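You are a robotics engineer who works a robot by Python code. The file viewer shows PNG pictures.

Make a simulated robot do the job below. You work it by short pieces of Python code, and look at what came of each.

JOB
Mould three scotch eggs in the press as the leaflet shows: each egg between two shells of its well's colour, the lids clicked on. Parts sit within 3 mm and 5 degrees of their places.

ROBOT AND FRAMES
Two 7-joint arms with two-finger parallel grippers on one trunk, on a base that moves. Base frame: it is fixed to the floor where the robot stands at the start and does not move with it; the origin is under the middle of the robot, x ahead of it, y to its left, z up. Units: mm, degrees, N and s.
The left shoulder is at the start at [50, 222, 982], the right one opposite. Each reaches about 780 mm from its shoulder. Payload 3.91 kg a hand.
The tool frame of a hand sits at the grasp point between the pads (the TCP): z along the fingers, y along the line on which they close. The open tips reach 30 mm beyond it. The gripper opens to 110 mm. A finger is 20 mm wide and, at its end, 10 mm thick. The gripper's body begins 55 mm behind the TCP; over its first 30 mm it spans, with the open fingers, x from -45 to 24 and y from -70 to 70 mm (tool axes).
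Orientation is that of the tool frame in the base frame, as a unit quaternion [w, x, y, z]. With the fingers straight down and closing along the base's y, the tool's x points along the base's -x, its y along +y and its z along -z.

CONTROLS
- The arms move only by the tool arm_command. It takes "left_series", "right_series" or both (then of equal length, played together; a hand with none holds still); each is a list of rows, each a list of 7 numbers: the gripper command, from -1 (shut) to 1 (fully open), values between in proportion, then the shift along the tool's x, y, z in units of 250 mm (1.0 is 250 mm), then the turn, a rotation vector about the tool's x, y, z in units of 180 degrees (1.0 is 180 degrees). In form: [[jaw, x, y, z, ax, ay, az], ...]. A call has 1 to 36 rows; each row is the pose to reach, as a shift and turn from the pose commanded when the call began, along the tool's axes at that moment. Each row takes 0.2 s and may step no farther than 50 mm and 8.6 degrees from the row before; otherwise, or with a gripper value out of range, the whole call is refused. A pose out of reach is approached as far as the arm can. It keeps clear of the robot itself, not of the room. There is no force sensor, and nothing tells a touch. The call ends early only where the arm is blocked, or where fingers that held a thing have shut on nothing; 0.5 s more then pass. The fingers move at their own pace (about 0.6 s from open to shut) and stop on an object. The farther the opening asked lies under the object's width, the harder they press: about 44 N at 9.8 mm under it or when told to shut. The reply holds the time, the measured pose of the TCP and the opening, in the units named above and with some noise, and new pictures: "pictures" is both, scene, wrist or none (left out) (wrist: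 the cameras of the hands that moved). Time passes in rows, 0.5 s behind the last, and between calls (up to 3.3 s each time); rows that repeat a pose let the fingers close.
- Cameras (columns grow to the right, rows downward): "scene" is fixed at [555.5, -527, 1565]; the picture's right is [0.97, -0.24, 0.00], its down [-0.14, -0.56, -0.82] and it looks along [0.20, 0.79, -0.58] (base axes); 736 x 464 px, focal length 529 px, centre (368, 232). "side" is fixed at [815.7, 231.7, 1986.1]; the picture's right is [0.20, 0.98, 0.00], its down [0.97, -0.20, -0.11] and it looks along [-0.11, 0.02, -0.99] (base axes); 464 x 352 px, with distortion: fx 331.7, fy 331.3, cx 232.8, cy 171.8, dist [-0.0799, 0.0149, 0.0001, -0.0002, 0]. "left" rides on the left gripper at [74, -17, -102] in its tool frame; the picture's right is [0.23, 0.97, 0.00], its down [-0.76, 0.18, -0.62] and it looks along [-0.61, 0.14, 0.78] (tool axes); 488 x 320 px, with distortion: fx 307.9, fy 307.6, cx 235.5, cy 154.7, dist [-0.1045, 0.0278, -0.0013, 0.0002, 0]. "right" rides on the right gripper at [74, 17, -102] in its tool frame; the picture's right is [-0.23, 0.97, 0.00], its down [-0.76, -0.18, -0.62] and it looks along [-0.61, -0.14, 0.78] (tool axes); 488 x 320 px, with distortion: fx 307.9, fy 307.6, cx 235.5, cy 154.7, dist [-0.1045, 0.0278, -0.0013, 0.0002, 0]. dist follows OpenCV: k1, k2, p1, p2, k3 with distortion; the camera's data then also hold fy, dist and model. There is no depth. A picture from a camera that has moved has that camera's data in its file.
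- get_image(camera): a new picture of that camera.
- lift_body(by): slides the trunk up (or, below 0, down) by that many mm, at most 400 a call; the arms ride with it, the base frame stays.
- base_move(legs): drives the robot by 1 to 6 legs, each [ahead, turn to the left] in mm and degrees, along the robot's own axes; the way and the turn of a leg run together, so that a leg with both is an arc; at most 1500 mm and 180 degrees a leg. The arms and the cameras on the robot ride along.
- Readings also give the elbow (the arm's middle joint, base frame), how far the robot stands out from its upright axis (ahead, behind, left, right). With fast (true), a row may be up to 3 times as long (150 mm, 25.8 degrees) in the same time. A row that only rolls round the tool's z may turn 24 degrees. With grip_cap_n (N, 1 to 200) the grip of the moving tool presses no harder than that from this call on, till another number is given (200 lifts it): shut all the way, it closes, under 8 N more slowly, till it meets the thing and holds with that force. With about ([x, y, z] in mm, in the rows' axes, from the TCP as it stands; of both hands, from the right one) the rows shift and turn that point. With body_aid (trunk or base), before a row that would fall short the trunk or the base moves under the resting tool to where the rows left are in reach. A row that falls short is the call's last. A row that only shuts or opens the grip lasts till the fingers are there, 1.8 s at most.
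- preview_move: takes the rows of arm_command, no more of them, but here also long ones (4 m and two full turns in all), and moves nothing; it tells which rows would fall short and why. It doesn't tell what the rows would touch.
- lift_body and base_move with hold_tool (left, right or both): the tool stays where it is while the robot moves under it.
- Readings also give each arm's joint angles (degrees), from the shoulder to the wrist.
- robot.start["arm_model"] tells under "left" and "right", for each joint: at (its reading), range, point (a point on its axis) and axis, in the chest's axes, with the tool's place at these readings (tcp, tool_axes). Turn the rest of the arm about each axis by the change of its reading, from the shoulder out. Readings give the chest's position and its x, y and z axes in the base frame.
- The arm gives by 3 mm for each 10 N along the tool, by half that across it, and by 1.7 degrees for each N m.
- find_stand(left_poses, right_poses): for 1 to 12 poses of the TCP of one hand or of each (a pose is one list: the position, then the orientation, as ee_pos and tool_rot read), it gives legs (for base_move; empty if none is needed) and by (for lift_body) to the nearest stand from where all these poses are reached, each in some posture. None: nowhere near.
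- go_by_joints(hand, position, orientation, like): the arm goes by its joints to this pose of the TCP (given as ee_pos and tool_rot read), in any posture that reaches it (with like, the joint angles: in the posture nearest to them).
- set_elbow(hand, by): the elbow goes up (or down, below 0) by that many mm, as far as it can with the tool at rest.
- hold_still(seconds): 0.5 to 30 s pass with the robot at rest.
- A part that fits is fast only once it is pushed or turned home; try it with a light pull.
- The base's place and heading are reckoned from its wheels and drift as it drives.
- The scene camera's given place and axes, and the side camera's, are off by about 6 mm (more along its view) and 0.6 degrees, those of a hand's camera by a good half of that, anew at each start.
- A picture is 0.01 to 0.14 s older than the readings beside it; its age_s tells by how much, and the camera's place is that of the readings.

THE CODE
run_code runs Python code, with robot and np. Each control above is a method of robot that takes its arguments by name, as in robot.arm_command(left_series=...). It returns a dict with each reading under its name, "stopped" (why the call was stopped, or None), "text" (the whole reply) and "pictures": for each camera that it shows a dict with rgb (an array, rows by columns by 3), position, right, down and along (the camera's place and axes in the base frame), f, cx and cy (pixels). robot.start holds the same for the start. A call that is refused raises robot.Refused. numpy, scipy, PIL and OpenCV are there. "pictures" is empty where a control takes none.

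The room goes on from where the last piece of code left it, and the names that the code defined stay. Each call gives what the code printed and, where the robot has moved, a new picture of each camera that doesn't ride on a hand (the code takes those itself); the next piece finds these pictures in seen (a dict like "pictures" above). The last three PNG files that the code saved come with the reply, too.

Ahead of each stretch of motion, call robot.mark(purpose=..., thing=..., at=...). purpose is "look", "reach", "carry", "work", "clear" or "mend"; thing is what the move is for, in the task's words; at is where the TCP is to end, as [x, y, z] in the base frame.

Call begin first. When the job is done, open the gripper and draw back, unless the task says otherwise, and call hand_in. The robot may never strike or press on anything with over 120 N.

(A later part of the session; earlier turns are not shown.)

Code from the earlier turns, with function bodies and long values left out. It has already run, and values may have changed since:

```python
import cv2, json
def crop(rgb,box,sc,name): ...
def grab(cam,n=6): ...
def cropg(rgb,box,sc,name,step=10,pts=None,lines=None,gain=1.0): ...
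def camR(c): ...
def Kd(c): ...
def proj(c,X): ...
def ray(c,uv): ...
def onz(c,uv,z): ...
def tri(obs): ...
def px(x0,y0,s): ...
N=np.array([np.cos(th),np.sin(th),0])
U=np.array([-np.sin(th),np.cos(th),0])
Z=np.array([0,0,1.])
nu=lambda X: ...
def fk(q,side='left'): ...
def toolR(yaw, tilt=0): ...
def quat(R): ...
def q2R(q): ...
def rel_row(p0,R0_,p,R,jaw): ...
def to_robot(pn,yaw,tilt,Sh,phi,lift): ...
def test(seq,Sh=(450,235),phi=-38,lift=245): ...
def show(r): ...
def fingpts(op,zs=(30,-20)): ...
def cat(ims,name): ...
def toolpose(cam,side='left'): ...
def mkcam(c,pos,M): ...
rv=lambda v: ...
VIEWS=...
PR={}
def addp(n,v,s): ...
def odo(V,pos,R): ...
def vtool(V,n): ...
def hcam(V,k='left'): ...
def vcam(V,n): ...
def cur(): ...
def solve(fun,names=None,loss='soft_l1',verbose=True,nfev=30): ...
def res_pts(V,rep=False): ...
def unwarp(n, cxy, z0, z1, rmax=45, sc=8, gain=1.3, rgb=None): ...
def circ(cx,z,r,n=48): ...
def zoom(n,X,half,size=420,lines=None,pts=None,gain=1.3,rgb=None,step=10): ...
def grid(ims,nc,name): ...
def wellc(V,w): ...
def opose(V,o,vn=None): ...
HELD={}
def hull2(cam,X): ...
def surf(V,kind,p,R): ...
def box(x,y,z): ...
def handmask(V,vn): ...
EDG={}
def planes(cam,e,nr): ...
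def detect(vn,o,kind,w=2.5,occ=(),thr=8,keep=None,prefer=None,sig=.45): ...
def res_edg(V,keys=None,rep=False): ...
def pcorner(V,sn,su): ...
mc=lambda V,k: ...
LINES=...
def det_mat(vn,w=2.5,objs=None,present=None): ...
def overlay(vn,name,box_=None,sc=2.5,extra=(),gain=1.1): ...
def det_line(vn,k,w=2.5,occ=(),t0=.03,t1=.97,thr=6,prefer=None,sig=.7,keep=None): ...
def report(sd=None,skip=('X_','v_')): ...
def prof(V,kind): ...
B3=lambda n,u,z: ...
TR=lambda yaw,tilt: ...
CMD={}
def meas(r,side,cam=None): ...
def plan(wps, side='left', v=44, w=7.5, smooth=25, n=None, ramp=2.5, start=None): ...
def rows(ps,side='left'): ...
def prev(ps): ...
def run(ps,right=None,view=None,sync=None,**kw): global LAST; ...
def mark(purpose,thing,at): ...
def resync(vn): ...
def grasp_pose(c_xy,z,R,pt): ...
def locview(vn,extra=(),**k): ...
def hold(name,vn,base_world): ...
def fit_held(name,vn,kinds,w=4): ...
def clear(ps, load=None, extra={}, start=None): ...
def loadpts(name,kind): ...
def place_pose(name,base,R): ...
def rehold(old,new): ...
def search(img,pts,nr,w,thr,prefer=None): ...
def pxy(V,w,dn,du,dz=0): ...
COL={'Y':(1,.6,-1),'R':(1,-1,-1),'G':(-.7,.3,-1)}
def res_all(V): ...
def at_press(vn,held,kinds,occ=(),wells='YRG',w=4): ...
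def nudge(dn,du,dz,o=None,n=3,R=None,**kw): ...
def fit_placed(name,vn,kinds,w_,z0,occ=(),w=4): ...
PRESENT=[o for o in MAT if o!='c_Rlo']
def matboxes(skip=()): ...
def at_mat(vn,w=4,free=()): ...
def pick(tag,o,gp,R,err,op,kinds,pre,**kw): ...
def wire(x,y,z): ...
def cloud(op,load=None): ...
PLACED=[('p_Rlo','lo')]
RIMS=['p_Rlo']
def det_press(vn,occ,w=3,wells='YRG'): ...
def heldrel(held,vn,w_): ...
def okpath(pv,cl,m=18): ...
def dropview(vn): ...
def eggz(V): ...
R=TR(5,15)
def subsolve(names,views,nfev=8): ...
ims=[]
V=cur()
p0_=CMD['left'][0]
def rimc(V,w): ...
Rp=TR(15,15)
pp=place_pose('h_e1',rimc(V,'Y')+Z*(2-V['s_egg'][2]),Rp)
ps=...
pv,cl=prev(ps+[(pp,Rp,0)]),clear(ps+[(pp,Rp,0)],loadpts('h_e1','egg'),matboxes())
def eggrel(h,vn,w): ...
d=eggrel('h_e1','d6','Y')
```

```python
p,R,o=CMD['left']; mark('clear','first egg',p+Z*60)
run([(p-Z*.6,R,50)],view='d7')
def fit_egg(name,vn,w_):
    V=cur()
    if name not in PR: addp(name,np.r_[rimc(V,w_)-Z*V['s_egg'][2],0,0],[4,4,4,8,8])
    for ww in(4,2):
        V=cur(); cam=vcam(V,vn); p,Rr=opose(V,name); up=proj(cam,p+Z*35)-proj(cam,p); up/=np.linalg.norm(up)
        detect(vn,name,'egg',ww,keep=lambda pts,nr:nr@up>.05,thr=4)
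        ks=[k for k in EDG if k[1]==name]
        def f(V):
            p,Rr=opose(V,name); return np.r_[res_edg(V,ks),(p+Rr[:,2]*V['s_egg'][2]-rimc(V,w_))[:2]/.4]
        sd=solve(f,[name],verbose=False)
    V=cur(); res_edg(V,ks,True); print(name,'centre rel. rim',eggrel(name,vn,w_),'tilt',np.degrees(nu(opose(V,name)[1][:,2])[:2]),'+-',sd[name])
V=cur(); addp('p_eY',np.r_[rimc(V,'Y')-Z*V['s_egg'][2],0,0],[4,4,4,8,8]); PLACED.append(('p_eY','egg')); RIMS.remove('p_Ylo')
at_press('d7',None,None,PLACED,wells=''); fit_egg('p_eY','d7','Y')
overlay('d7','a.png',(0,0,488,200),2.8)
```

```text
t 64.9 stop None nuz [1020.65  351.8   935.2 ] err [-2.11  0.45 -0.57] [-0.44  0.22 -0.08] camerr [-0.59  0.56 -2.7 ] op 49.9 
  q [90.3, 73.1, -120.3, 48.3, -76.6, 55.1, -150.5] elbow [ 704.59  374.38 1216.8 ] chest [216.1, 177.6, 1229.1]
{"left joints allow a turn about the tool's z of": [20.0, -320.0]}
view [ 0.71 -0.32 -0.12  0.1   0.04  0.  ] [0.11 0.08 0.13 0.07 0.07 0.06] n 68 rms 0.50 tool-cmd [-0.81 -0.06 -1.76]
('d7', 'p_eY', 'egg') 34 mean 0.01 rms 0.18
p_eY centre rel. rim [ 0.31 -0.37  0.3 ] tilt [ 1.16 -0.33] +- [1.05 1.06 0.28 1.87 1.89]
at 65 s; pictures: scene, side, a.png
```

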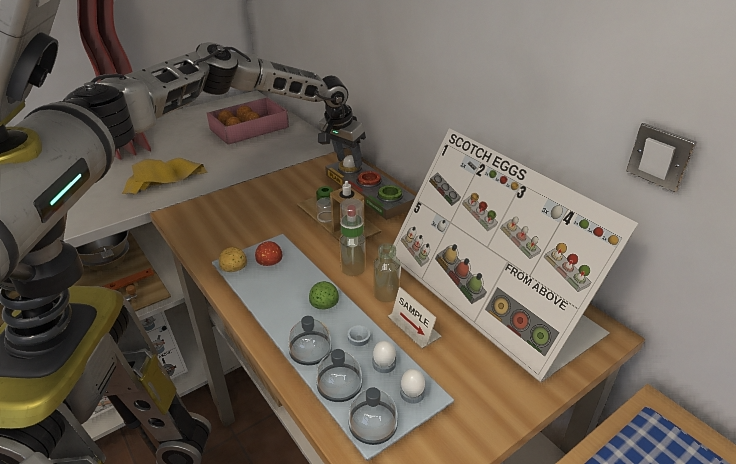

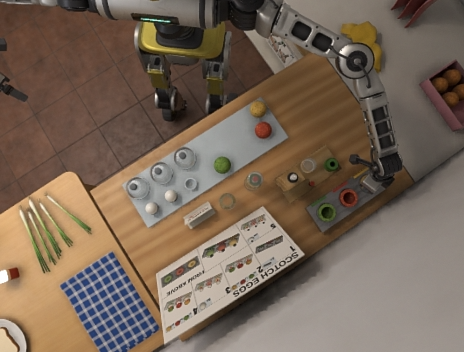

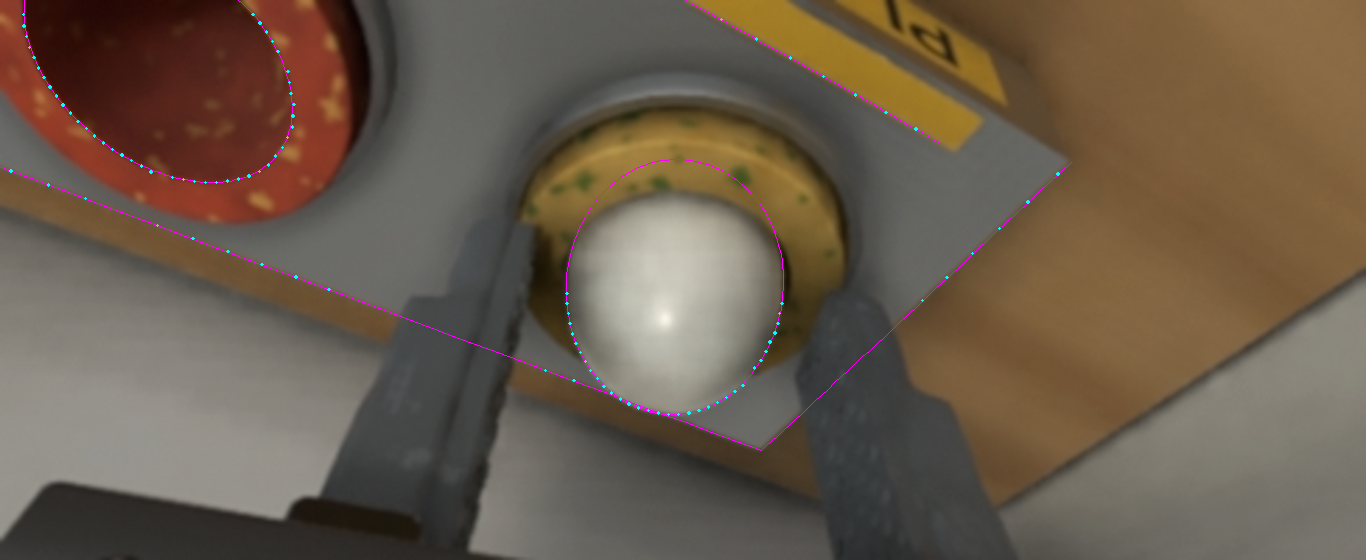

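```python
V=cur(); p,R0_,o=CMD['left']
R=TR(-10,15); gp=grasp_pose(V['c_e2'],eggz(V)+3.5,R,(1,.3,30)); hov=gp-R[:,2]*35
ps=plan([(p+Z*45,R0_,50),(B3(985,330,1000),R0_,50),(B3(800,235,1010),TR(10,15),50),(B3(700,80,1010),TR(3,15),50),(hov+Z*40+U*25,R,50),(hov,R,50)],v=46,smooth=20,ramp=3)
pv,cl=prev(ps+[(gp,R,50)]),clear(ps+[(gp,R,50)],None,matboxes(['c_e2'])); print(len(ps),pv,cl); okpath(pv,cl)
mark('reach','second egg',gp)
run(ps,view='e1'); err=at_mat('e1'); subsolve(['c_e2','c_e3','c_k1','c_k2'],['e1']); overlay('e1','b.png')
V=cur(); err=vtool(V,'e1')[0]-CMD['left'][0]; print(nu(err)); assert np.linalg.norm(err)<4
gp=grasp_pose(V['c_e2'],eggz(V)+3.5,R,(1,.3,30))
def pick(tag,o,gp,R,err,op,kinds,pre,**kw):
    tgt=gp-.6*err
    run(plan([(tgt,R,op)],v=16),view=tag+'2',**kw)
    e=at_mat(tag+'2'); res=tgt+e-gp; print('residual (tool axes)',R.T@res)
    if np.linalg.norm(res)>4: raise RuntimeError('off')
    p2=tgt-res*.9
    run([(p2,R,pre),(p2,R,0)] if np.linalg.norm(res)>.6 else [(tgt,R,0)],view=tag+'3')
    at_mat(tag+'3')
    PRESENT.remove(o); V=cur(); nm='h_'+o[2:]; hold(nm,tag+'3',np.r_[V[o],V['zmat']])
    for k in [k for k in EDG if k[:2]==(tag+'3',o)]: EDG.pop(k)
    if kinds[0] in('egg','knob'): PR[nm][2][:]=[.5,.5,.5,.15,.15]
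    fit_held(nm,tag+'3',kinds,w=2.5); print('shift on closing',PR[nm][0]-PR[nm][1]); overlay(tag+'3','a.png')
pick('e','c_e2',gp,R,err,50,['egg'],44)
```

```text
21 None {'stand': (39, 9), 'pump': (53, 9), 'bottle': (44, 11), 'clearcap': (59, 6), 'wall': (36, 1), 'c_e3': (12, 22), 'c_k1': (40, 22), 'c_k2': (25, 21), 'c_k3': (24, 21)}
t 69.6 stop None nuz [ 686.56 -217.72  958.3 ] err [-0.19  1.47 -0.57] [-0.15  0.21 -0.15] camerr [ 0.5   0.06 -0.93] op 49.9 
  q [90.9, 10.2, -108.0, 77.8, -100.4, 74.9, -79.3] elbow [ 697.26   60.12 1223.4 ] chest [216.8, 177.7, 1228.1]
{"left joints allow a turn about the tool's z of": [90.0, -280.0]}
view [-2.31  0.63  1.13 -0.18 -0.13 -0.14] n 141 rms 1.38 tool-cmd [-1.76  2.21  0.37] [-0.31  0.1  -0.25]
cost 331.6 n 681
c_e2 [ 702.38 -221.66] +- [0.04 0.02]
c_e3 [ 702.5  -296.38] +- [0.11 0.1 ]
c_k1 [ 618.83 -117.31] +- [0.02 0.02]
c_k2 [ 618.9  -210.27] +- [0.15 0.16]
wells [array([1028.7 ,  354.35,  887.06]), array([1028.7 ,  266.17,  887.06]), array([1028.71,  178.  ,  887.06])]
[-0.91  2.11 -0.64]
t 70.9 stop None nuz [ 696.05 -223.33  924.  ] err [-0.13 -1.3  -1.45] [-0.15  0.21 -0.15] camerr [-0.26 -0.75 -1.5 ] op 49.9 
  q [87.1, 8.7, -109.6, 72.8, -102.3, 71.6, -81.1] elbow [ 691.21   54.13 1205.3 ] chest [216.9, 177.6, 1228.1]
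{"left joints allow a turn about the tool's z of": [90.0, -260.0]}
view [-1.57  1.17  0.51  0.08 -0.11  0.04] n 136 rms 1.56 tool-cmd [-1.22  0.65 -0.96] [-0.05  0.09 -0.01]
residual (tool axes) [ 0.69 -0.73  0.41]
t 72.4 stop None nuz [ 696.   -221.59  926.9 ] err [-0.79 -0.11  0.93] [-0.15  0.21 -0.15] camerr [ 0.27  0.55 -0.27] op 35.0 
  q [87.3, 9.0, -109.6, 73.3, -102.3, 71.6, -81.0] elbow [ 695.39   54.62 1206.7 ] chest [216.8, 177.6, 1228.1]
{"left joints allow a turn about the tool's z of": [90.0, -260.0]}
view [-1.05  0.35 -0.57 -0.03 -0.08  0.  ] n 119 rms 1.61 tool-cmd [-1.1   0.94 -0.24] [-0.2   0.16 -0.09]
('e3', 'h_e2', 'egg') 46 mean -0.07 rms 0.80
h_e2 [  6.49   1.25 -60.2   -0.08   0.06] +- [0.15 0.1  0.18 0.14 0.15] base [ 702.18 -221.78  865.53] axis tilt n,u (deg) [0.08 0.05]
shift on closing [-0.15 -0.19  0.24 -0.08  0.06]
at 72 s; pictures: scene, side, b.png, a.png
```

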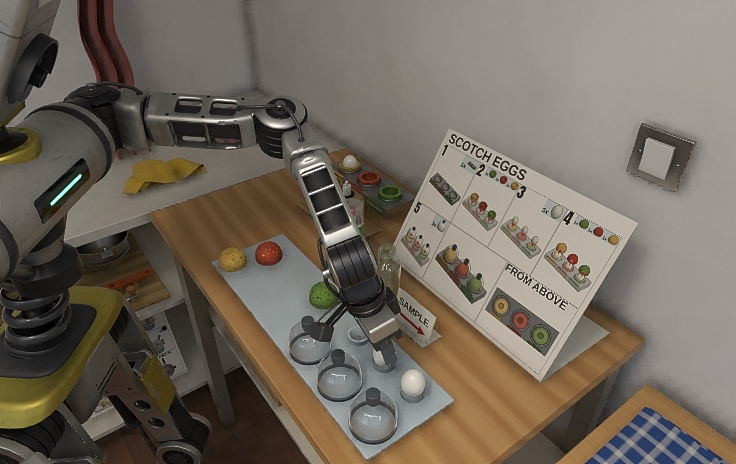

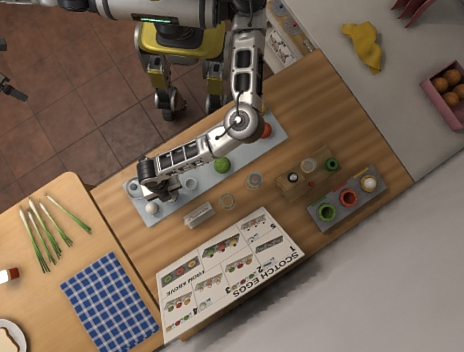

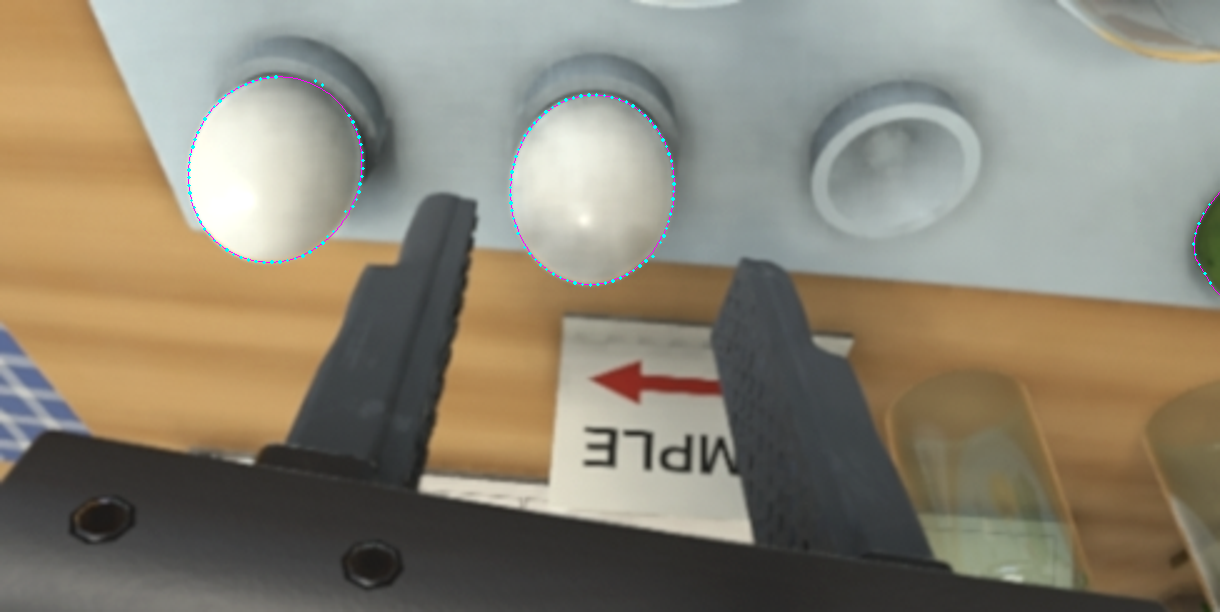

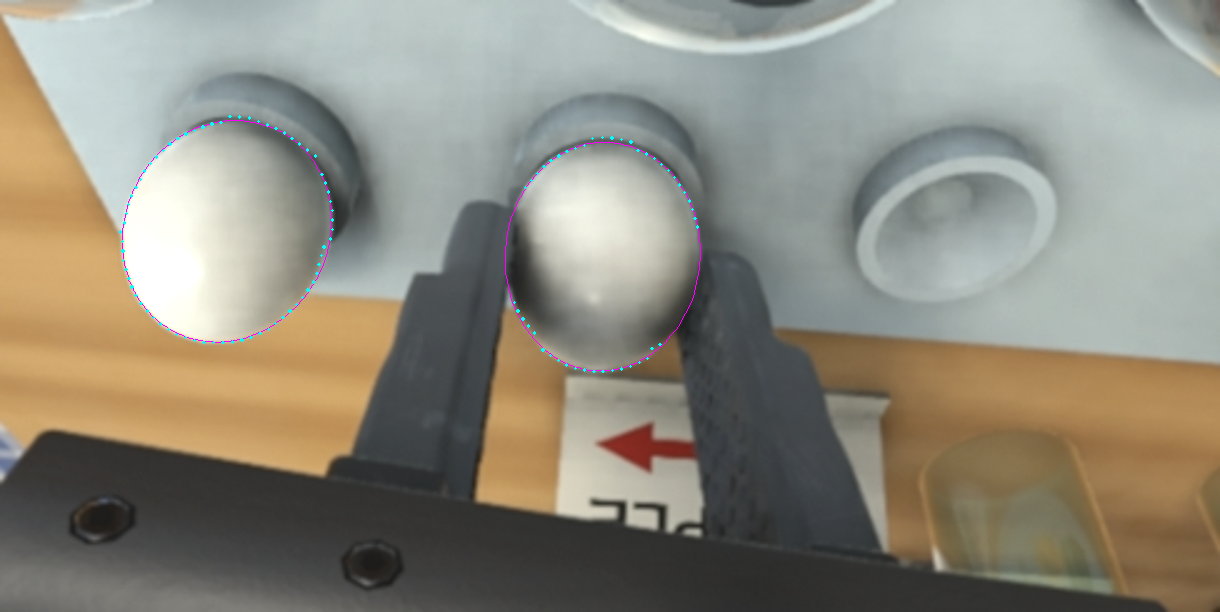

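```python
V=cur(); p0_=CMD['left'][0]
Rp=TR(6,15); pp=place_pose('h_e2',rimc(V,'R')+Z*(2-V['s_egg'][2]),Rp); print(nu(pp))
ps=plan([(p0_+Z*75,R,0),(B3(705,75,1025),TR(0,15),0),(B3(810,240,1030),TR(4,15),0),(pp+Z*80-N*20,Rp,0),(pp+Z*50,Rp,0),(pp+Z*19,Rp,0)],v=44,smooth=16,ramp=4)
pv,cl=prev(ps+[(pp,Rp,0)]),clear(ps+[(pp,Rp,0)],loadpts('h_e2','egg'),matboxes()); print(len(ps),pv,cl); okpath(pv,cl)
mark('carry','second egg',pp)
run(ps,view='e4')
def put_egg(tag,h,w,thing):
    rehold(h,h+'b'); at_press(tag+'4',h+'b',['egg'],PLACED,wells=''); d=eggrel(h,tag+'4',w); db=eggrel(h+'b',tag+'4',w); print(d,db)
    overlay(tag+'4','b.png',(0,0,488,200),2.8,extra=[(h,'egg')])
    assert np.linalg.norm(d-db)<2.5 and np.hypot(d[0],d[1])<4
    nudge(-.75*d[0],-.75*d[1],2.0-d[2],n=4,view=tag+'5'); vn=tag+'5'
    at_press(vn,None,None,PLACED+[(h,'egg')],wells=''); d=eggrel(h,vn,w); print(d)
    if np.hypot(d[0],d[1])>.7 or d[2]>3:
        nudge(-d[0],-d[1],min(0,1.6-d[2]),n=1,view=tag+'6'); vn=tag+'6'
        at_press(vn,None,None,PLACED+[(h,'egg')],wells=''); d=eggrel(h,vn,w); print(d)
    overlay(vn,'a.png',(0,0,488,200),2.8,extra=[(h,'egg')])
    assert np.hypot(d[0],d[1])<1.1 and d[2]<3.5
    p,R,o=CMD['left']; mark('clear',thing,p+Z*60)
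    run([(p,R,50)],view=tag+'7')
    V=cur(); addp('p_e'+w,np.r_[rimc(V,w)-Z*V['s_egg'][2],0,0],[4,4,4,8,8]); PLACED.append(('p_e'+w,'egg')); RIMS.remove('p_'+w+'lo')
    at_press(tag+'7',None,None,PLACED,wells=''); fit_egg('p_e'+w,tag+'7',w)
    overlay(tag+'7','a.png',(0,0,488,200),2.8)
# more features for locating the hand at the press: ends of the colour stripes
addp('s_sl',[31.],[2])
for w in 'YRG':
    for s,nm in((1,'a'),(-1,'b')): LINES['s'+nm+w]=lambda V,w=w,s=s:(pxy(V,w,-V['s_str'][0],s*V['s_sl'][0]),pxy(V,w,-46.3,s*V['s_sl'][0]))
def det_ends(vn,occ,w=3):
    V=cur(); cam=vcam(V,vn); m=handmask(V,vn)
    for oo,kk in occ:
        pp_,RR=opose(V,oo,vn); dd=pp_-cam['position']
        if dd@cam['along']>.5*np.linalg.norm(dd):
            Xs=surf(V,kk,pp_,RR)
            if kk=='lo': Xs=Xs[Xs[:,2]>V['press'][2]]
            if kk=='knob': Xs=np.r_[Xs,circ([0,0],0,38)@RR.T+pp_,circ([0,0],35,37)@RR.T+pp_]
            cv2.fillConvexPoly(m,np.round(hull2(cam,Xs)).astype(np.int32),1)
    m=cv2.dilate(m,np.ones((7,7),np.uint8))
    for x in 'YRG':
        for s,nm in((1,'a'),(-1,'b')):
            k='s'+nm+x; EDG.pop((vn,'line',k),None); A,B=LINES[k](V); t=np.linspace(.25,.75,4); X=A+t[:,None]*(B-A); d=X-cam['position']
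            if (d@cam['along']<.7*np.linalg.norm(d,axis=1)).any(): continue
            pts=proj(cam,X); tg=proj(cam,X+(B-A)*.02)-pts; tg/=np.linalg.norm(tg,axis=1)[:,None]; nr=np.c_[tg[:,1],-tg[:,0]]; nr*=np.sign(((proj(cam,X-s*U)-pts)*nr).sum(1))[:,None]
            ok=(pts[:,0]>4)&(pts[:,0]<483)&(pts[:,1]>3)&(pts[:,1]<300)
            ok&=m[pts[:,1].round().astype(int).clip(0,319),pts[:,0].round().astype(int).clip(0,487)]==0
            if ok.sum()<2: continue
            e,g=search(cam['rgb'],pts[ok],nr[ok],w,4,COL[x])
            if g.sum()<2: continue
            mm,sc_=planes(cam,e[g],nr[ok][g]); EDG[(vn,'line',k)]=dict(e=e[g],m=mm,s=sc_,sig=.4,t=t[ok][g])
for vn in('a4','a5','a8','b6','c6','d5'): det_ends(vn,[])
ks=[k for k in EDG if k[1]=='line' and k[2][:2] in('sa','sb')]; solve(lambda V:res_edg(V,ks),['s_sl']); print(PR['s_sl'][0]); res_edg(cur(),ks,True)
_det_press2=det_press
def det_press(vn,occ,w=3,wells='YRG'): _det_press2(vn,occ,w,wells); det_ends(vn,occ,w)
put_egg('e','h_e2','R','second egg')
```

```text
[1022.8   265.67  935.1 ]
23 None {'stand': (43, 15), 'pump': (48, 15), 'bottle': (38, 12), 'sample': (58, 3), 'clearcap': (52, 17), 'wall': (46, 24), 'c_Gup': (53, 8), 'c_e3': (7, 1), 'c_k1': (44, 1), 'c_k2': (27, 1), 'c_k3': (24, 1)}
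t 77.4 stop None nuz [1021.28  267.39  954.1 ] err [-1.52  1.72  0.  ] [-0.17  0.05  0.04] camerr [-0.83  1.5  -1.38] op 35.0 
  q [94.5, 69.7, -118.4, 57.2, -83.7, 58.0, -145.9] elbow [ 716.73  355.66 1228.8 ] chest [216.8, 177.7, 1227.9]
{"left joints allow a turn about the tool's z of": [20.0, -320.0]}
cost 35.7 n 51
[30.19]
('a4', 'line', 'saY') 4 mean 0.28 rms 0.29
('a4', 'line', 'sbY') 4 mean -0.15 rms 0.15
('a4', 'line', 'saR') 4 mean -0.09 rms 0.10
('a5', 'line', 'saY') 4 mean 0.38 rms 0.39
('a5', 'line', 'sbY') 4 mean -0.76 rms 0.76
('a5', 'line', 'saR') 4 mean 0.60 rms 0.60
('a8', 'line', 'saY') 4 mean 0.25 rms 0.26
('a8', 'line', 'sbY') 4 mean -0.62 rms 0.62
('a8', 'line', 'saR') 4 mean 0.38 rms 0.39
('b6', 'line', 'saG') 4 mean 0.91 rms 0.92
('b6', 'line', 'sbG') 2 mean -0.91 rms 0.92
('c6', 'line', 'saY') 4 mean -0.29 rms 0.29
('d5', 'line', 'saY') 4 mean -0.42 rms 0.43
('e4', 'h_e2b', 'egg') 48 mean 0.01 rms 0.42
h_e2b [  6.17  -0.07 -61.5   -4.04   2.82] +- [0.25 0.25 0.44 0.61 1.21] base [1027.83  266.67  891.91] axis tilt n,u (deg) [3.13 3.68]
view [ 0.23 -0.59 -0.58  0.06 -0.02  0.04] [0.09 0.07 0.06 0.05 0.06 0.04] n 129 rms 0.54 tool-cmd [-1.18  0.98 -1.27]
held rel. well R [-0.84 -0.07  4.28] z 891.33 tilt [3.09 3.63]
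[-1.27  0.9  19.72] [-0.24  1.34 18.32]
t 78.6 stop None nuz [1021.24  266.22  936.1 ] err [-2.51  1.22 -0.28] [-0.17  0.05  0.04] camerr [ 0.18 -0.19 -2.15] op 35.0 
  q [91.1, 68.3, -118.2, 55.2, -82.1, 55.5, -146.5] elbow [ 718.87  352.66 1219.5 ] chest [216.9, 177.7, 1227.8]
{"left joints allow a turn about the tool's z of": [20.0, -320.0]}
view [-0.35  0.49 -0.56  0.03 -0.09  0.04] [0.07 0.07 0.06 0.05 0.06 0.04] n 116 rms 0.51 tool-cmd [-1.31  1.1  -1.78]
[-0.42  0.32  1.5 ]
t 79.2 stop None nuz [1021.26  265.99  936.2 ] err [-2.49  1.   -0.18] [-0.17  0.05  0.04] camerr [ 0.22 -0.42 -2.12] op 50.3 
  q [91.1, 68.3, -118.2, 55.2, -82.1, 55.4, -146.5] elbow [ 718.87  352.66 1219.5 ] chest [216.8, 177.6, 1227.8]
{"left joints allow a turn about the tool's z of": [20.0, -320.0]}
view [-0.39  0.52 -0.55  0.03 -0.09  0.03] [0.07 0.07 0.06 0.05 0.06 0.04] n 115 rms 0.50 tool-cmd [-1.31  0.92 -1.7 ]
('e7', 'p_eR', 'egg') 34 mean -0.01 rms 0.19
p_eR centre rel. rim [-0.12  0.05  0.09] tilt [-2.12 -0.13] +- [1.14 0.97 0.31 1.74 2.05]
at 79 s; pictures: scene, side, b.png, a.png
```

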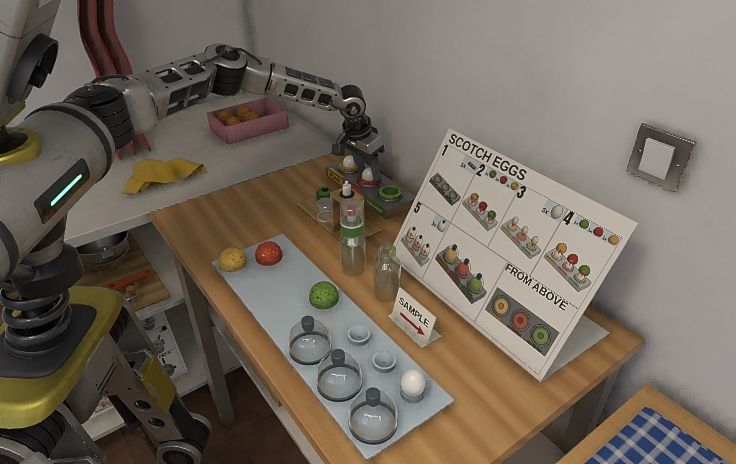

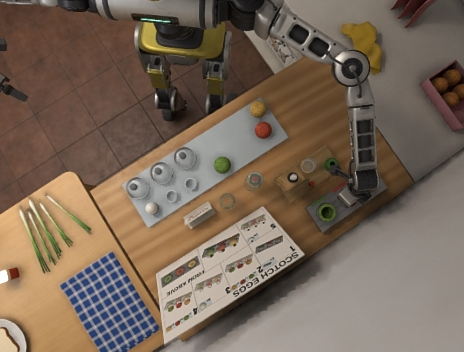

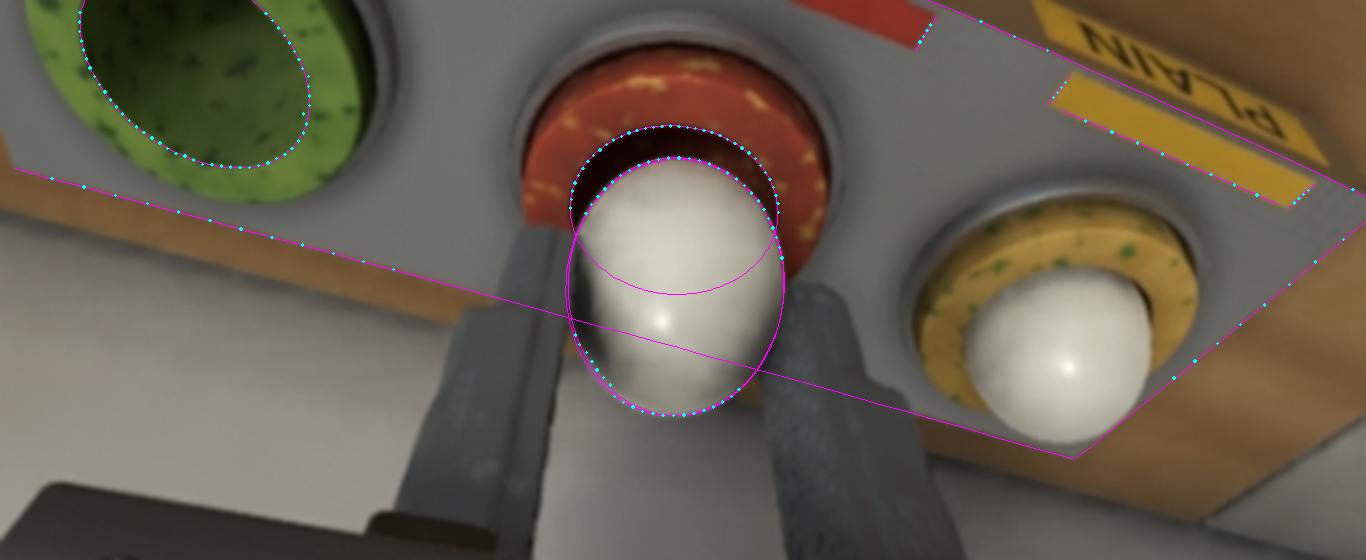

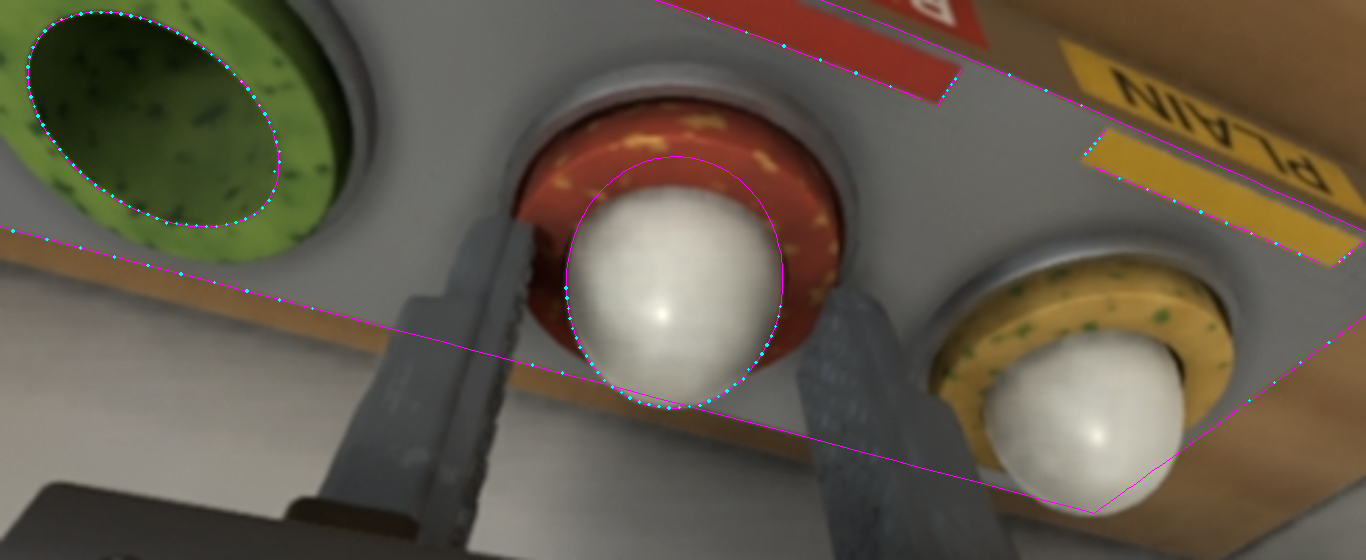

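```python
CMD['left'][0]=CMD['left'][0]+B3(-1,.9,-.8); CMD['left'][1]=rv([-.1,.1,0])@CMD['left'][1]
V=cur(); p,R0_,o=CMD['left']
R=TR(-38,15); gp=grasp_pose(V['c_e3'],eggz(V)+3.5,R,(1,.3,30)); hov=gp-R[:,2]*35
ps=plan([(p+Z*50,R0_,50),(B3(955,165,1080),TR(0,15),50),(B3(850,0,1105),TR(-14,15),50),(B3(770,-130,1075),TR(-26,15),50),(hov+Z*45+U*15,R,50),(hov,R,50)],v=46,smooth=20,ramp=3)
pv,cl=prev(ps+[(gp,R,50)]),clear(ps+[(gp,R,50)],None,matboxes(['c_e3'])); print(len(ps),pv,cl); okpath(pv,cl)
mark('reach','third egg',gp)
run(ps,view='f1'); err=at_mat('f1'); overlay('f1','b.png')
assert np.linalg.norm(err)<4
pick('f','c_e3',gp,R,err,50,['egg'],44)
```

```text
20 None {'pump': (57, 8), 'bottle': (31, 11), 'bottle2': (59, 14), 'sample': (52, 21), 'wall': (46, 1), 'c_k2': (47, 21), 'c_k3': (7, 21)}
t 83.6 stop None nuz [ 689.68 -287.2   958.1 ] err [-0.14 -0.35 -0.77] [0.15 0.01 0.2 ] camerr [-1.24 -0.27  0.12] op 50.3 
  q [90.2, 0.3, -109.4, 59.5, -93.9, 66.6, -115.4] elbow [ 667.43   21.4  1225.  ] chest [216.9, 177.4, 1226.9]
{"left joints allow a turn about the tool's z of": [50.0, -290.0]}
view [-0.7   1.41  0.32  0.12  0.04  0.22] n 78 rms 1.26 tool-cmd [-0.82  1.26 -0.01] [ 0.26 -0.01  0.45]
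t 84.9 stop None nuz [ 696.18 -295.49  925.1 ] err [-1.27 -2.3   0.03] [ 0.25 -0.    0.33] camerr [ 0.48 -0.1  -0.01] op 50.3 
  q [85.6, -2.5, -110.4, 52.0, -94.8, 63.8, -118.9] elbow [ 654.8     9.96 1197.6 ] chest [217.0, 177.3, 1226.9]
{"left joints allow a turn about the tool's z of": [50.0, -290.0]}
view [-1.7   1.42  0.91  0.16 -0.17  0.19] n 98 rms 1.60 tool-cmd [-1.45  0.75  0.93] [ 0.38 -0.21  0.43]
residual (tool axes) [ 0.49 -0.6  -1.09]
t 86.2 stop None nuz [ 698.22 -294.15  924.6 ] err [-0.1  -0.97  0.37] [ 0.13 -0.1   0.2 ] camerr [ 0.08 -0.83  0.02] op 36.3 
  q [85.5, -2.5, -110.4, 51.7, -94.8, 63.6, -119.1] elbow [ 655.15   12.73 1196.3 ] chest [216.9, 177.3, 1226.9]
{"left joints allow a turn about the tool's z of": [50.0, -290.0]}
view [-1.45  0.65  0.36  0.16 -0.21  0.1 ] n 74 rms 1.71 tool-cmd [-1.12  0.25  0.56] [ 0.27 -0.3   0.32]
('f3', 'h_e3', 'egg') 48 mean -0.15 rms 0.80
h_e3 [  5.62  -1.28 -58.96   0.06   0.09] +- [0.16 0.09 0.18 0.14 0.15] base [ 701.95 -296.21  865.83] axis tilt n,u (deg) [ 0.06 -0.09]
shift on closing [-0.58 -0.04  0.54  0.06  0.09]
at 86 s; pictures: scene, side, b.png, a.png
```

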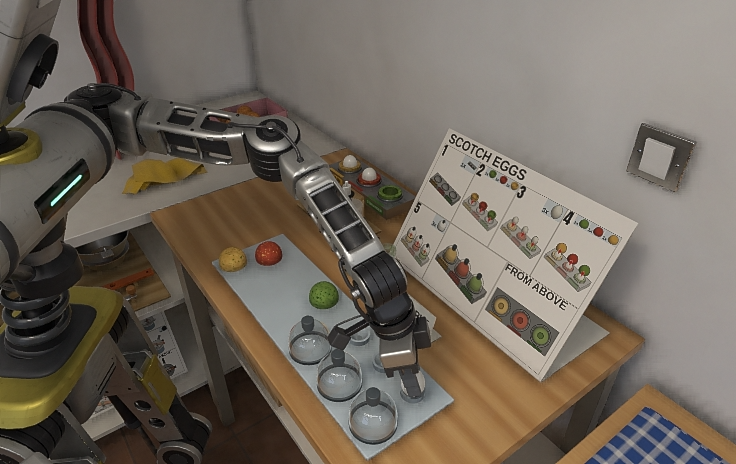

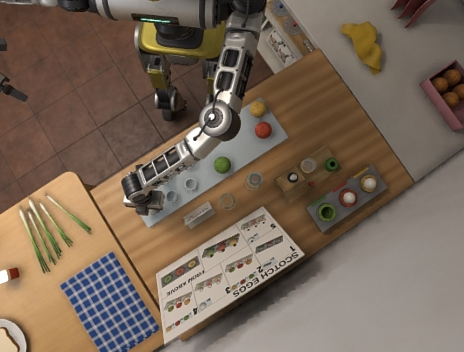

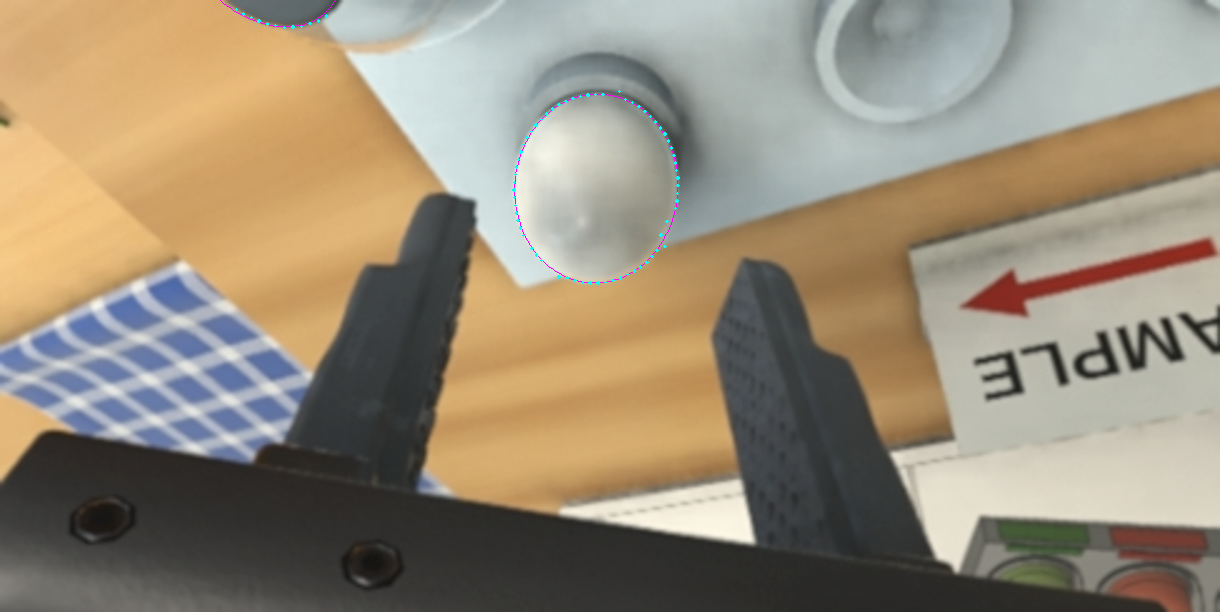

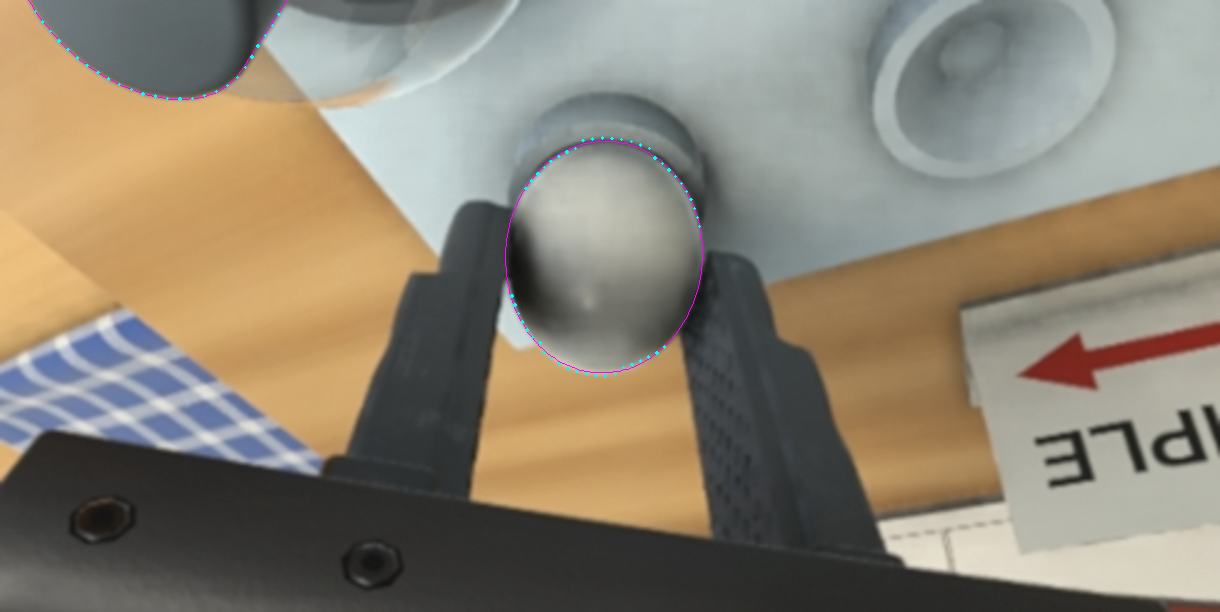

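```python
HELD['h_e3']=HELD['h_e1']; addp('h_e3',PR['h_e1'][0],[.5,.5,.5,.15,.15])
V=cur(); p0_=CMD['left'][0]
Rp=TR(-8,15); pp=place_pose('h_e3',rimc(V,'G')+Z*(2-V['s_egg'][2]),Rp); print(nu(pp))
ps=plan([(p0_+Z*70,R,0),(B3(780,-140,1095),TR(-26,15),0),(B3(870,0,1125),TR(-14,15),0),(B3(965,120,1095),TR(-6,15),0),(pp+Z*70,Rp,0),(pp+Z*19,Rp,0)],v=44,smooth=16,ramp=4)
pv,cl=prev(ps+[(pp,Rp,0)]),clear(ps+[(pp,Rp,0)],loadpts('h_e3','egg'),matboxes()); print(len(ps),pv,cl); okpath(pv,cl)
mark('carry','third egg',pp)
run(ps,view='f4')
put_egg('f','h_e3','G','third egg')
```

```text
[1022.42  179.18  933.9 ]
22 None {'stand': (30, 23), 'pump': (27, 23), 'bottle': (40, 12), 'sample': (47, 1), 'wall': (44, 23), 'leaf4': (55, 14), 'leaf5': (46, 15), 'leaf6': (54, 16), 'leaf7': (49, 17), 'c_k2': (49, 1), 'c_k3': (7, 1)}
t 90.9 stop None nuz [1020.66  180.13  953.8 ] err [-1.76  0.94  0.9 ] [-0.08 -0.06  0.19] camerr [-1.17  0.02 -0.07] op 36.3 
  q [91.3, 62.1, -113.6, 57.3, -84.1, 58.2, -152.0] elbow [ 732.82  321.71 1224.3 ] chest [216.9, 177.4, 1226.8]
{"left joints allow a turn about the tool's z of": [20.0, -320.0]}
('f4', 'h_e3b', 'egg') 47 mean 0.00 rms 0.44
h_e3b [  5.68   0.99 -59.17  -4.59  -1.2 ] +- [0.27 0.26 0.47 0.75 1.15] base [1026.33  177.03  894.17] axis tilt n,u (deg) [1.49 4.65]
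view [ 0.14  0.45 -1.22 -0.01 -0.04  0.02] [0.13 0.09 0.2  0.06 0.08 0.05] n 62 rms 0.35 tool-cmd [-1.17  0.85 -0.81]
held rel. well G [-2.05 -0.62  5.9 ] z 892.96 tilt [1.45 4.67]
[-1.16  0.88 20.2 ] [-1.91  1.16 20.34]
t 92.0 stop None nuz [1023.81  178.02  936.5 ] err [ 0.51 -0.51  1.8 ] [-0.07 -0.17  0.19] camerr [ 0.11 -0.5  -0.43] op 36.3 
  q [88.5, 60.6, -113.2, 55.0, -83.0, 55.9, -152.8] elbow [ 730.34  312.79 1216.  ] chest [217.0, 177.4, 1226.8]
{"left joints allow a turn about the tool's z of": [20.0, -330.0]}
view [-0.59  0.12 -0.9  -0.01 -0.01  0.01] [0.11 0.12 0.19 0.07 0.08 0.06] n 28 rms 0.26 tool-cmd [-0.2  -0.18 -0.21]
[ 0.68 -0.85  2.6 ]
t 92.7 stop None nuz [1021.57  180.52  934.6 ] err [-1.04  1.15  0.89] [-0.08 -0.06  0.19] camerr [-0.08 -0.27  0.43] op 36.3 
  q [88.3, 61.0, -113.3, 55.4, -83.1, 55.7, -152.7] elbow [ 731.14  312.91 1213.9 ] chest [217.0, 177.3, 1226.8]
{"left joints allow a turn about the tool's z of": [20.0, -330.0]}
view [-0.05  0.5  -1.31  0.01 -0.02 -0.  ] [0.1  0.12 0.18 0.07 0.08 0.06] n 30 rms 0.30 tool-cmd [-0.43  0.92 -0.65]
[-0.26  1.12  1.16]
Traceback (most recent call last):
  File "code51", line 9, in <module>
    put_egg('f','h_e3','G','third egg')
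    ~~~~~~~^^^^^^^^^^^^^^^^^^^^^^^^^^^^
  File "code49", line 18, in put_egg
    assert np.hypot(d[0],d[1])<1.1 and d[2]<3.5
           ^^^^^^^^^^^^^^^^^^^^^^^^^^^^^^^^^^^^
AssertionError
at 93 s; pictures: scene, side, b.png, a.png
```

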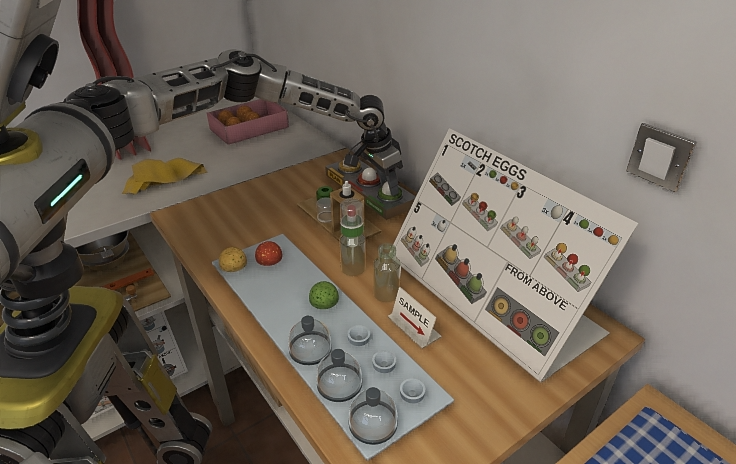

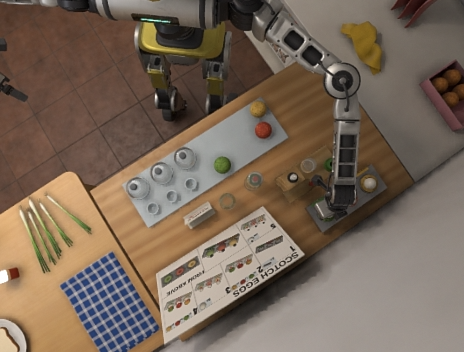

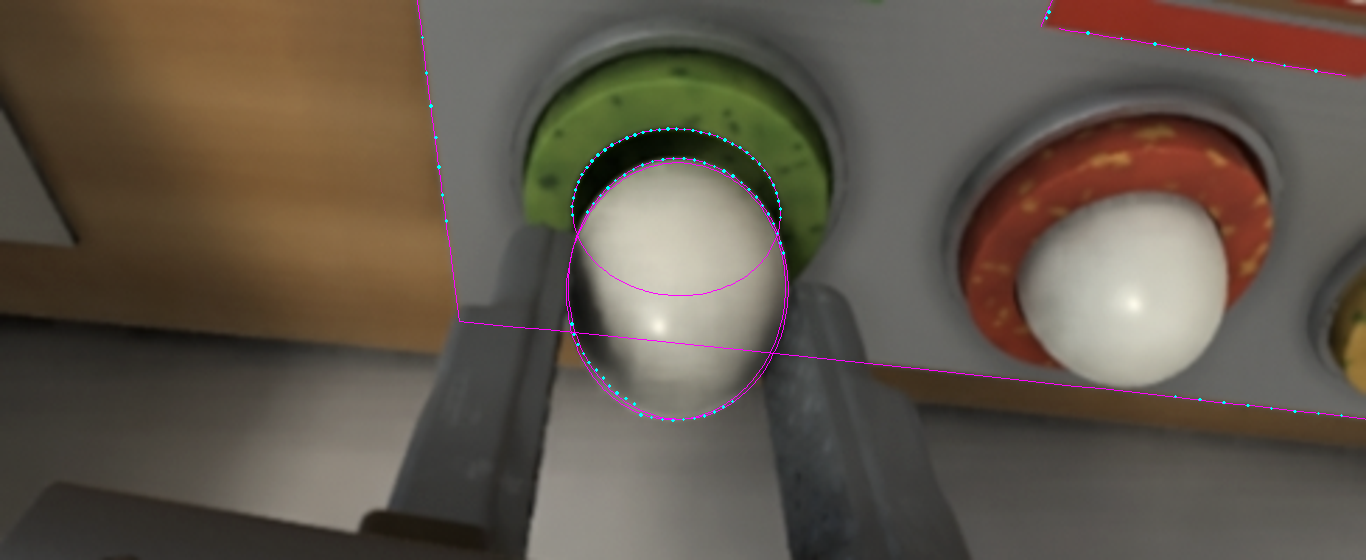

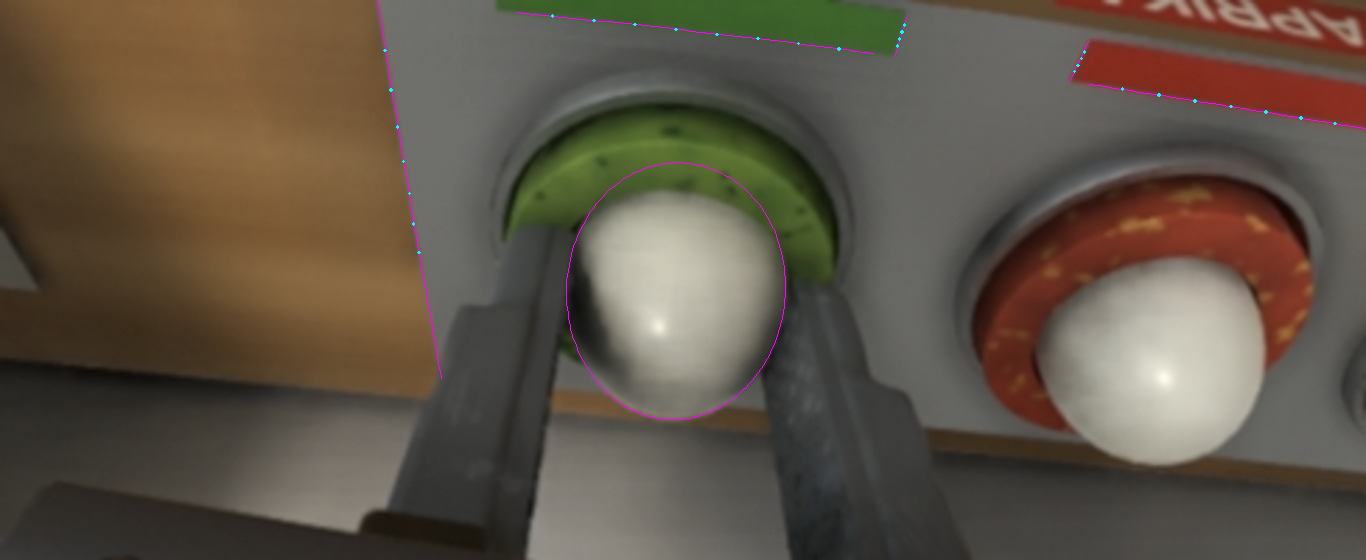

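```python
p,R,o=CMD['left']; mark('clear','third egg',p+Z*60)
run([(p-U*.4,R,50)],view='f7')
V=cur(); addp('p_eG',np.r_[rimc(V,'G')-Z*V['s_egg'][2],0,0],[4,4,4,8,8]); PLACED.append(('p_eG','egg')); RIMS.remove('p_Glo')
at_press('f7',None,None,PLACED,wells=''); fit_egg('p_eG','f7','G'); fit_egg('p_eR','f7','R'); fit_egg('p_eR','f4','R'); fit_egg('p_eY','e4','Y'); fit_egg('p_eY','e7','Y')
overlay('f7','a.png',(0,0,488,200),2.8,extra=[('p_Glo','lo'),('p_Rlo','lo')])
SC2=grab('scene',8); VIEWS['sc2']=(SC2,'sc',1)
overlay('sc2','b.png',(315,135,425,225),10,extra=[('p_eY','egg'),('p_eR','egg')],gain=1.3)
```

```text
t 93.2 stop None nuz [1021.56  179.13  933.5 ] err [-1.05  0.15 -0.21] [-0.08 -0.06  0.19] camerr [-0.96  0.45 -0.47] op 50.2 
  q [88.3, 60.8, -113.2, 55.2, -83.1, 55.8, -152.6] elbow [ 732.46  311.09 1214.4 ] chest [216.9, 177.3, 1226.8]
{"left joints allow a turn about the tool's z of": [20.0, -330.0]}
view [ 0.59  0.13 -0.46 -0.01 -0.02 -0.01] [0.11 0.12 0.19 0.07 0.08 0.06] n 29 rms 0.25 tool-cmd [-0.41  0.2  -0.8 ]
('f7', 'p_eG', 'egg') 34 mean -0.02 rms 0.28
p_eG centre rel. rim [-0.1   0.75  0.22] tilt [-4.84  0.79] +- [1.21 0.87 0.33 1.56 2.11]
('e7', 'p_eR', 'egg') 34 mean -0.19 rms 0.31
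('f7', 'p_eR', 'egg') 34 mean 0.07 rms 0.24
p_eR centre rel. rim [ 0.74  0.47 -0.56] tilt [-3.13 -3.08] +- [0.77 0.83 0.17 1.48 1.36]
('e7', 'p_eR', 'egg') 34 mean -0.15 rms 0.28
('f7', 'p_eR', 'egg') 34 mean 0.16 rms 0.31
('f4', 'p_eR', 'egg') 35 mean -0.14 rms 0.22
p_eR centre rel. rim [ 0.64  0.45 -0.43] tilt [-3.46 -2.98] +- [0.59 0.74 0.15 1.3  1.05]
('d7', 'p_eY', 'egg') 34 mean -0.08 rms 0.20
('e4', 'p_eY', 'egg') 34 mean 0.07 rms 0.16
p_eY centre rel. rim [ 0.71 -0.2   0.08] tilt [-0.42 -1.03] +- [0.71 0.89 0.15 1.58 1.25]
('d7', 'p_eY', 'egg') 34 mean -0.13 rms 0.24
('e4', 'p_eY', 'egg') 34 mean 0.02 rms 0.12
('e7', 'p_eY', 'egg') 25 mean 0.13 rms 0.19
p_eY centre rel. rim [ 0.87 -0.08  0.04] tilt [-1.53 -2.04] +- [0.64 0.89 0.14 1.57 1.13]
at 93 s; pictures: scene, side, a.png, b.png
```

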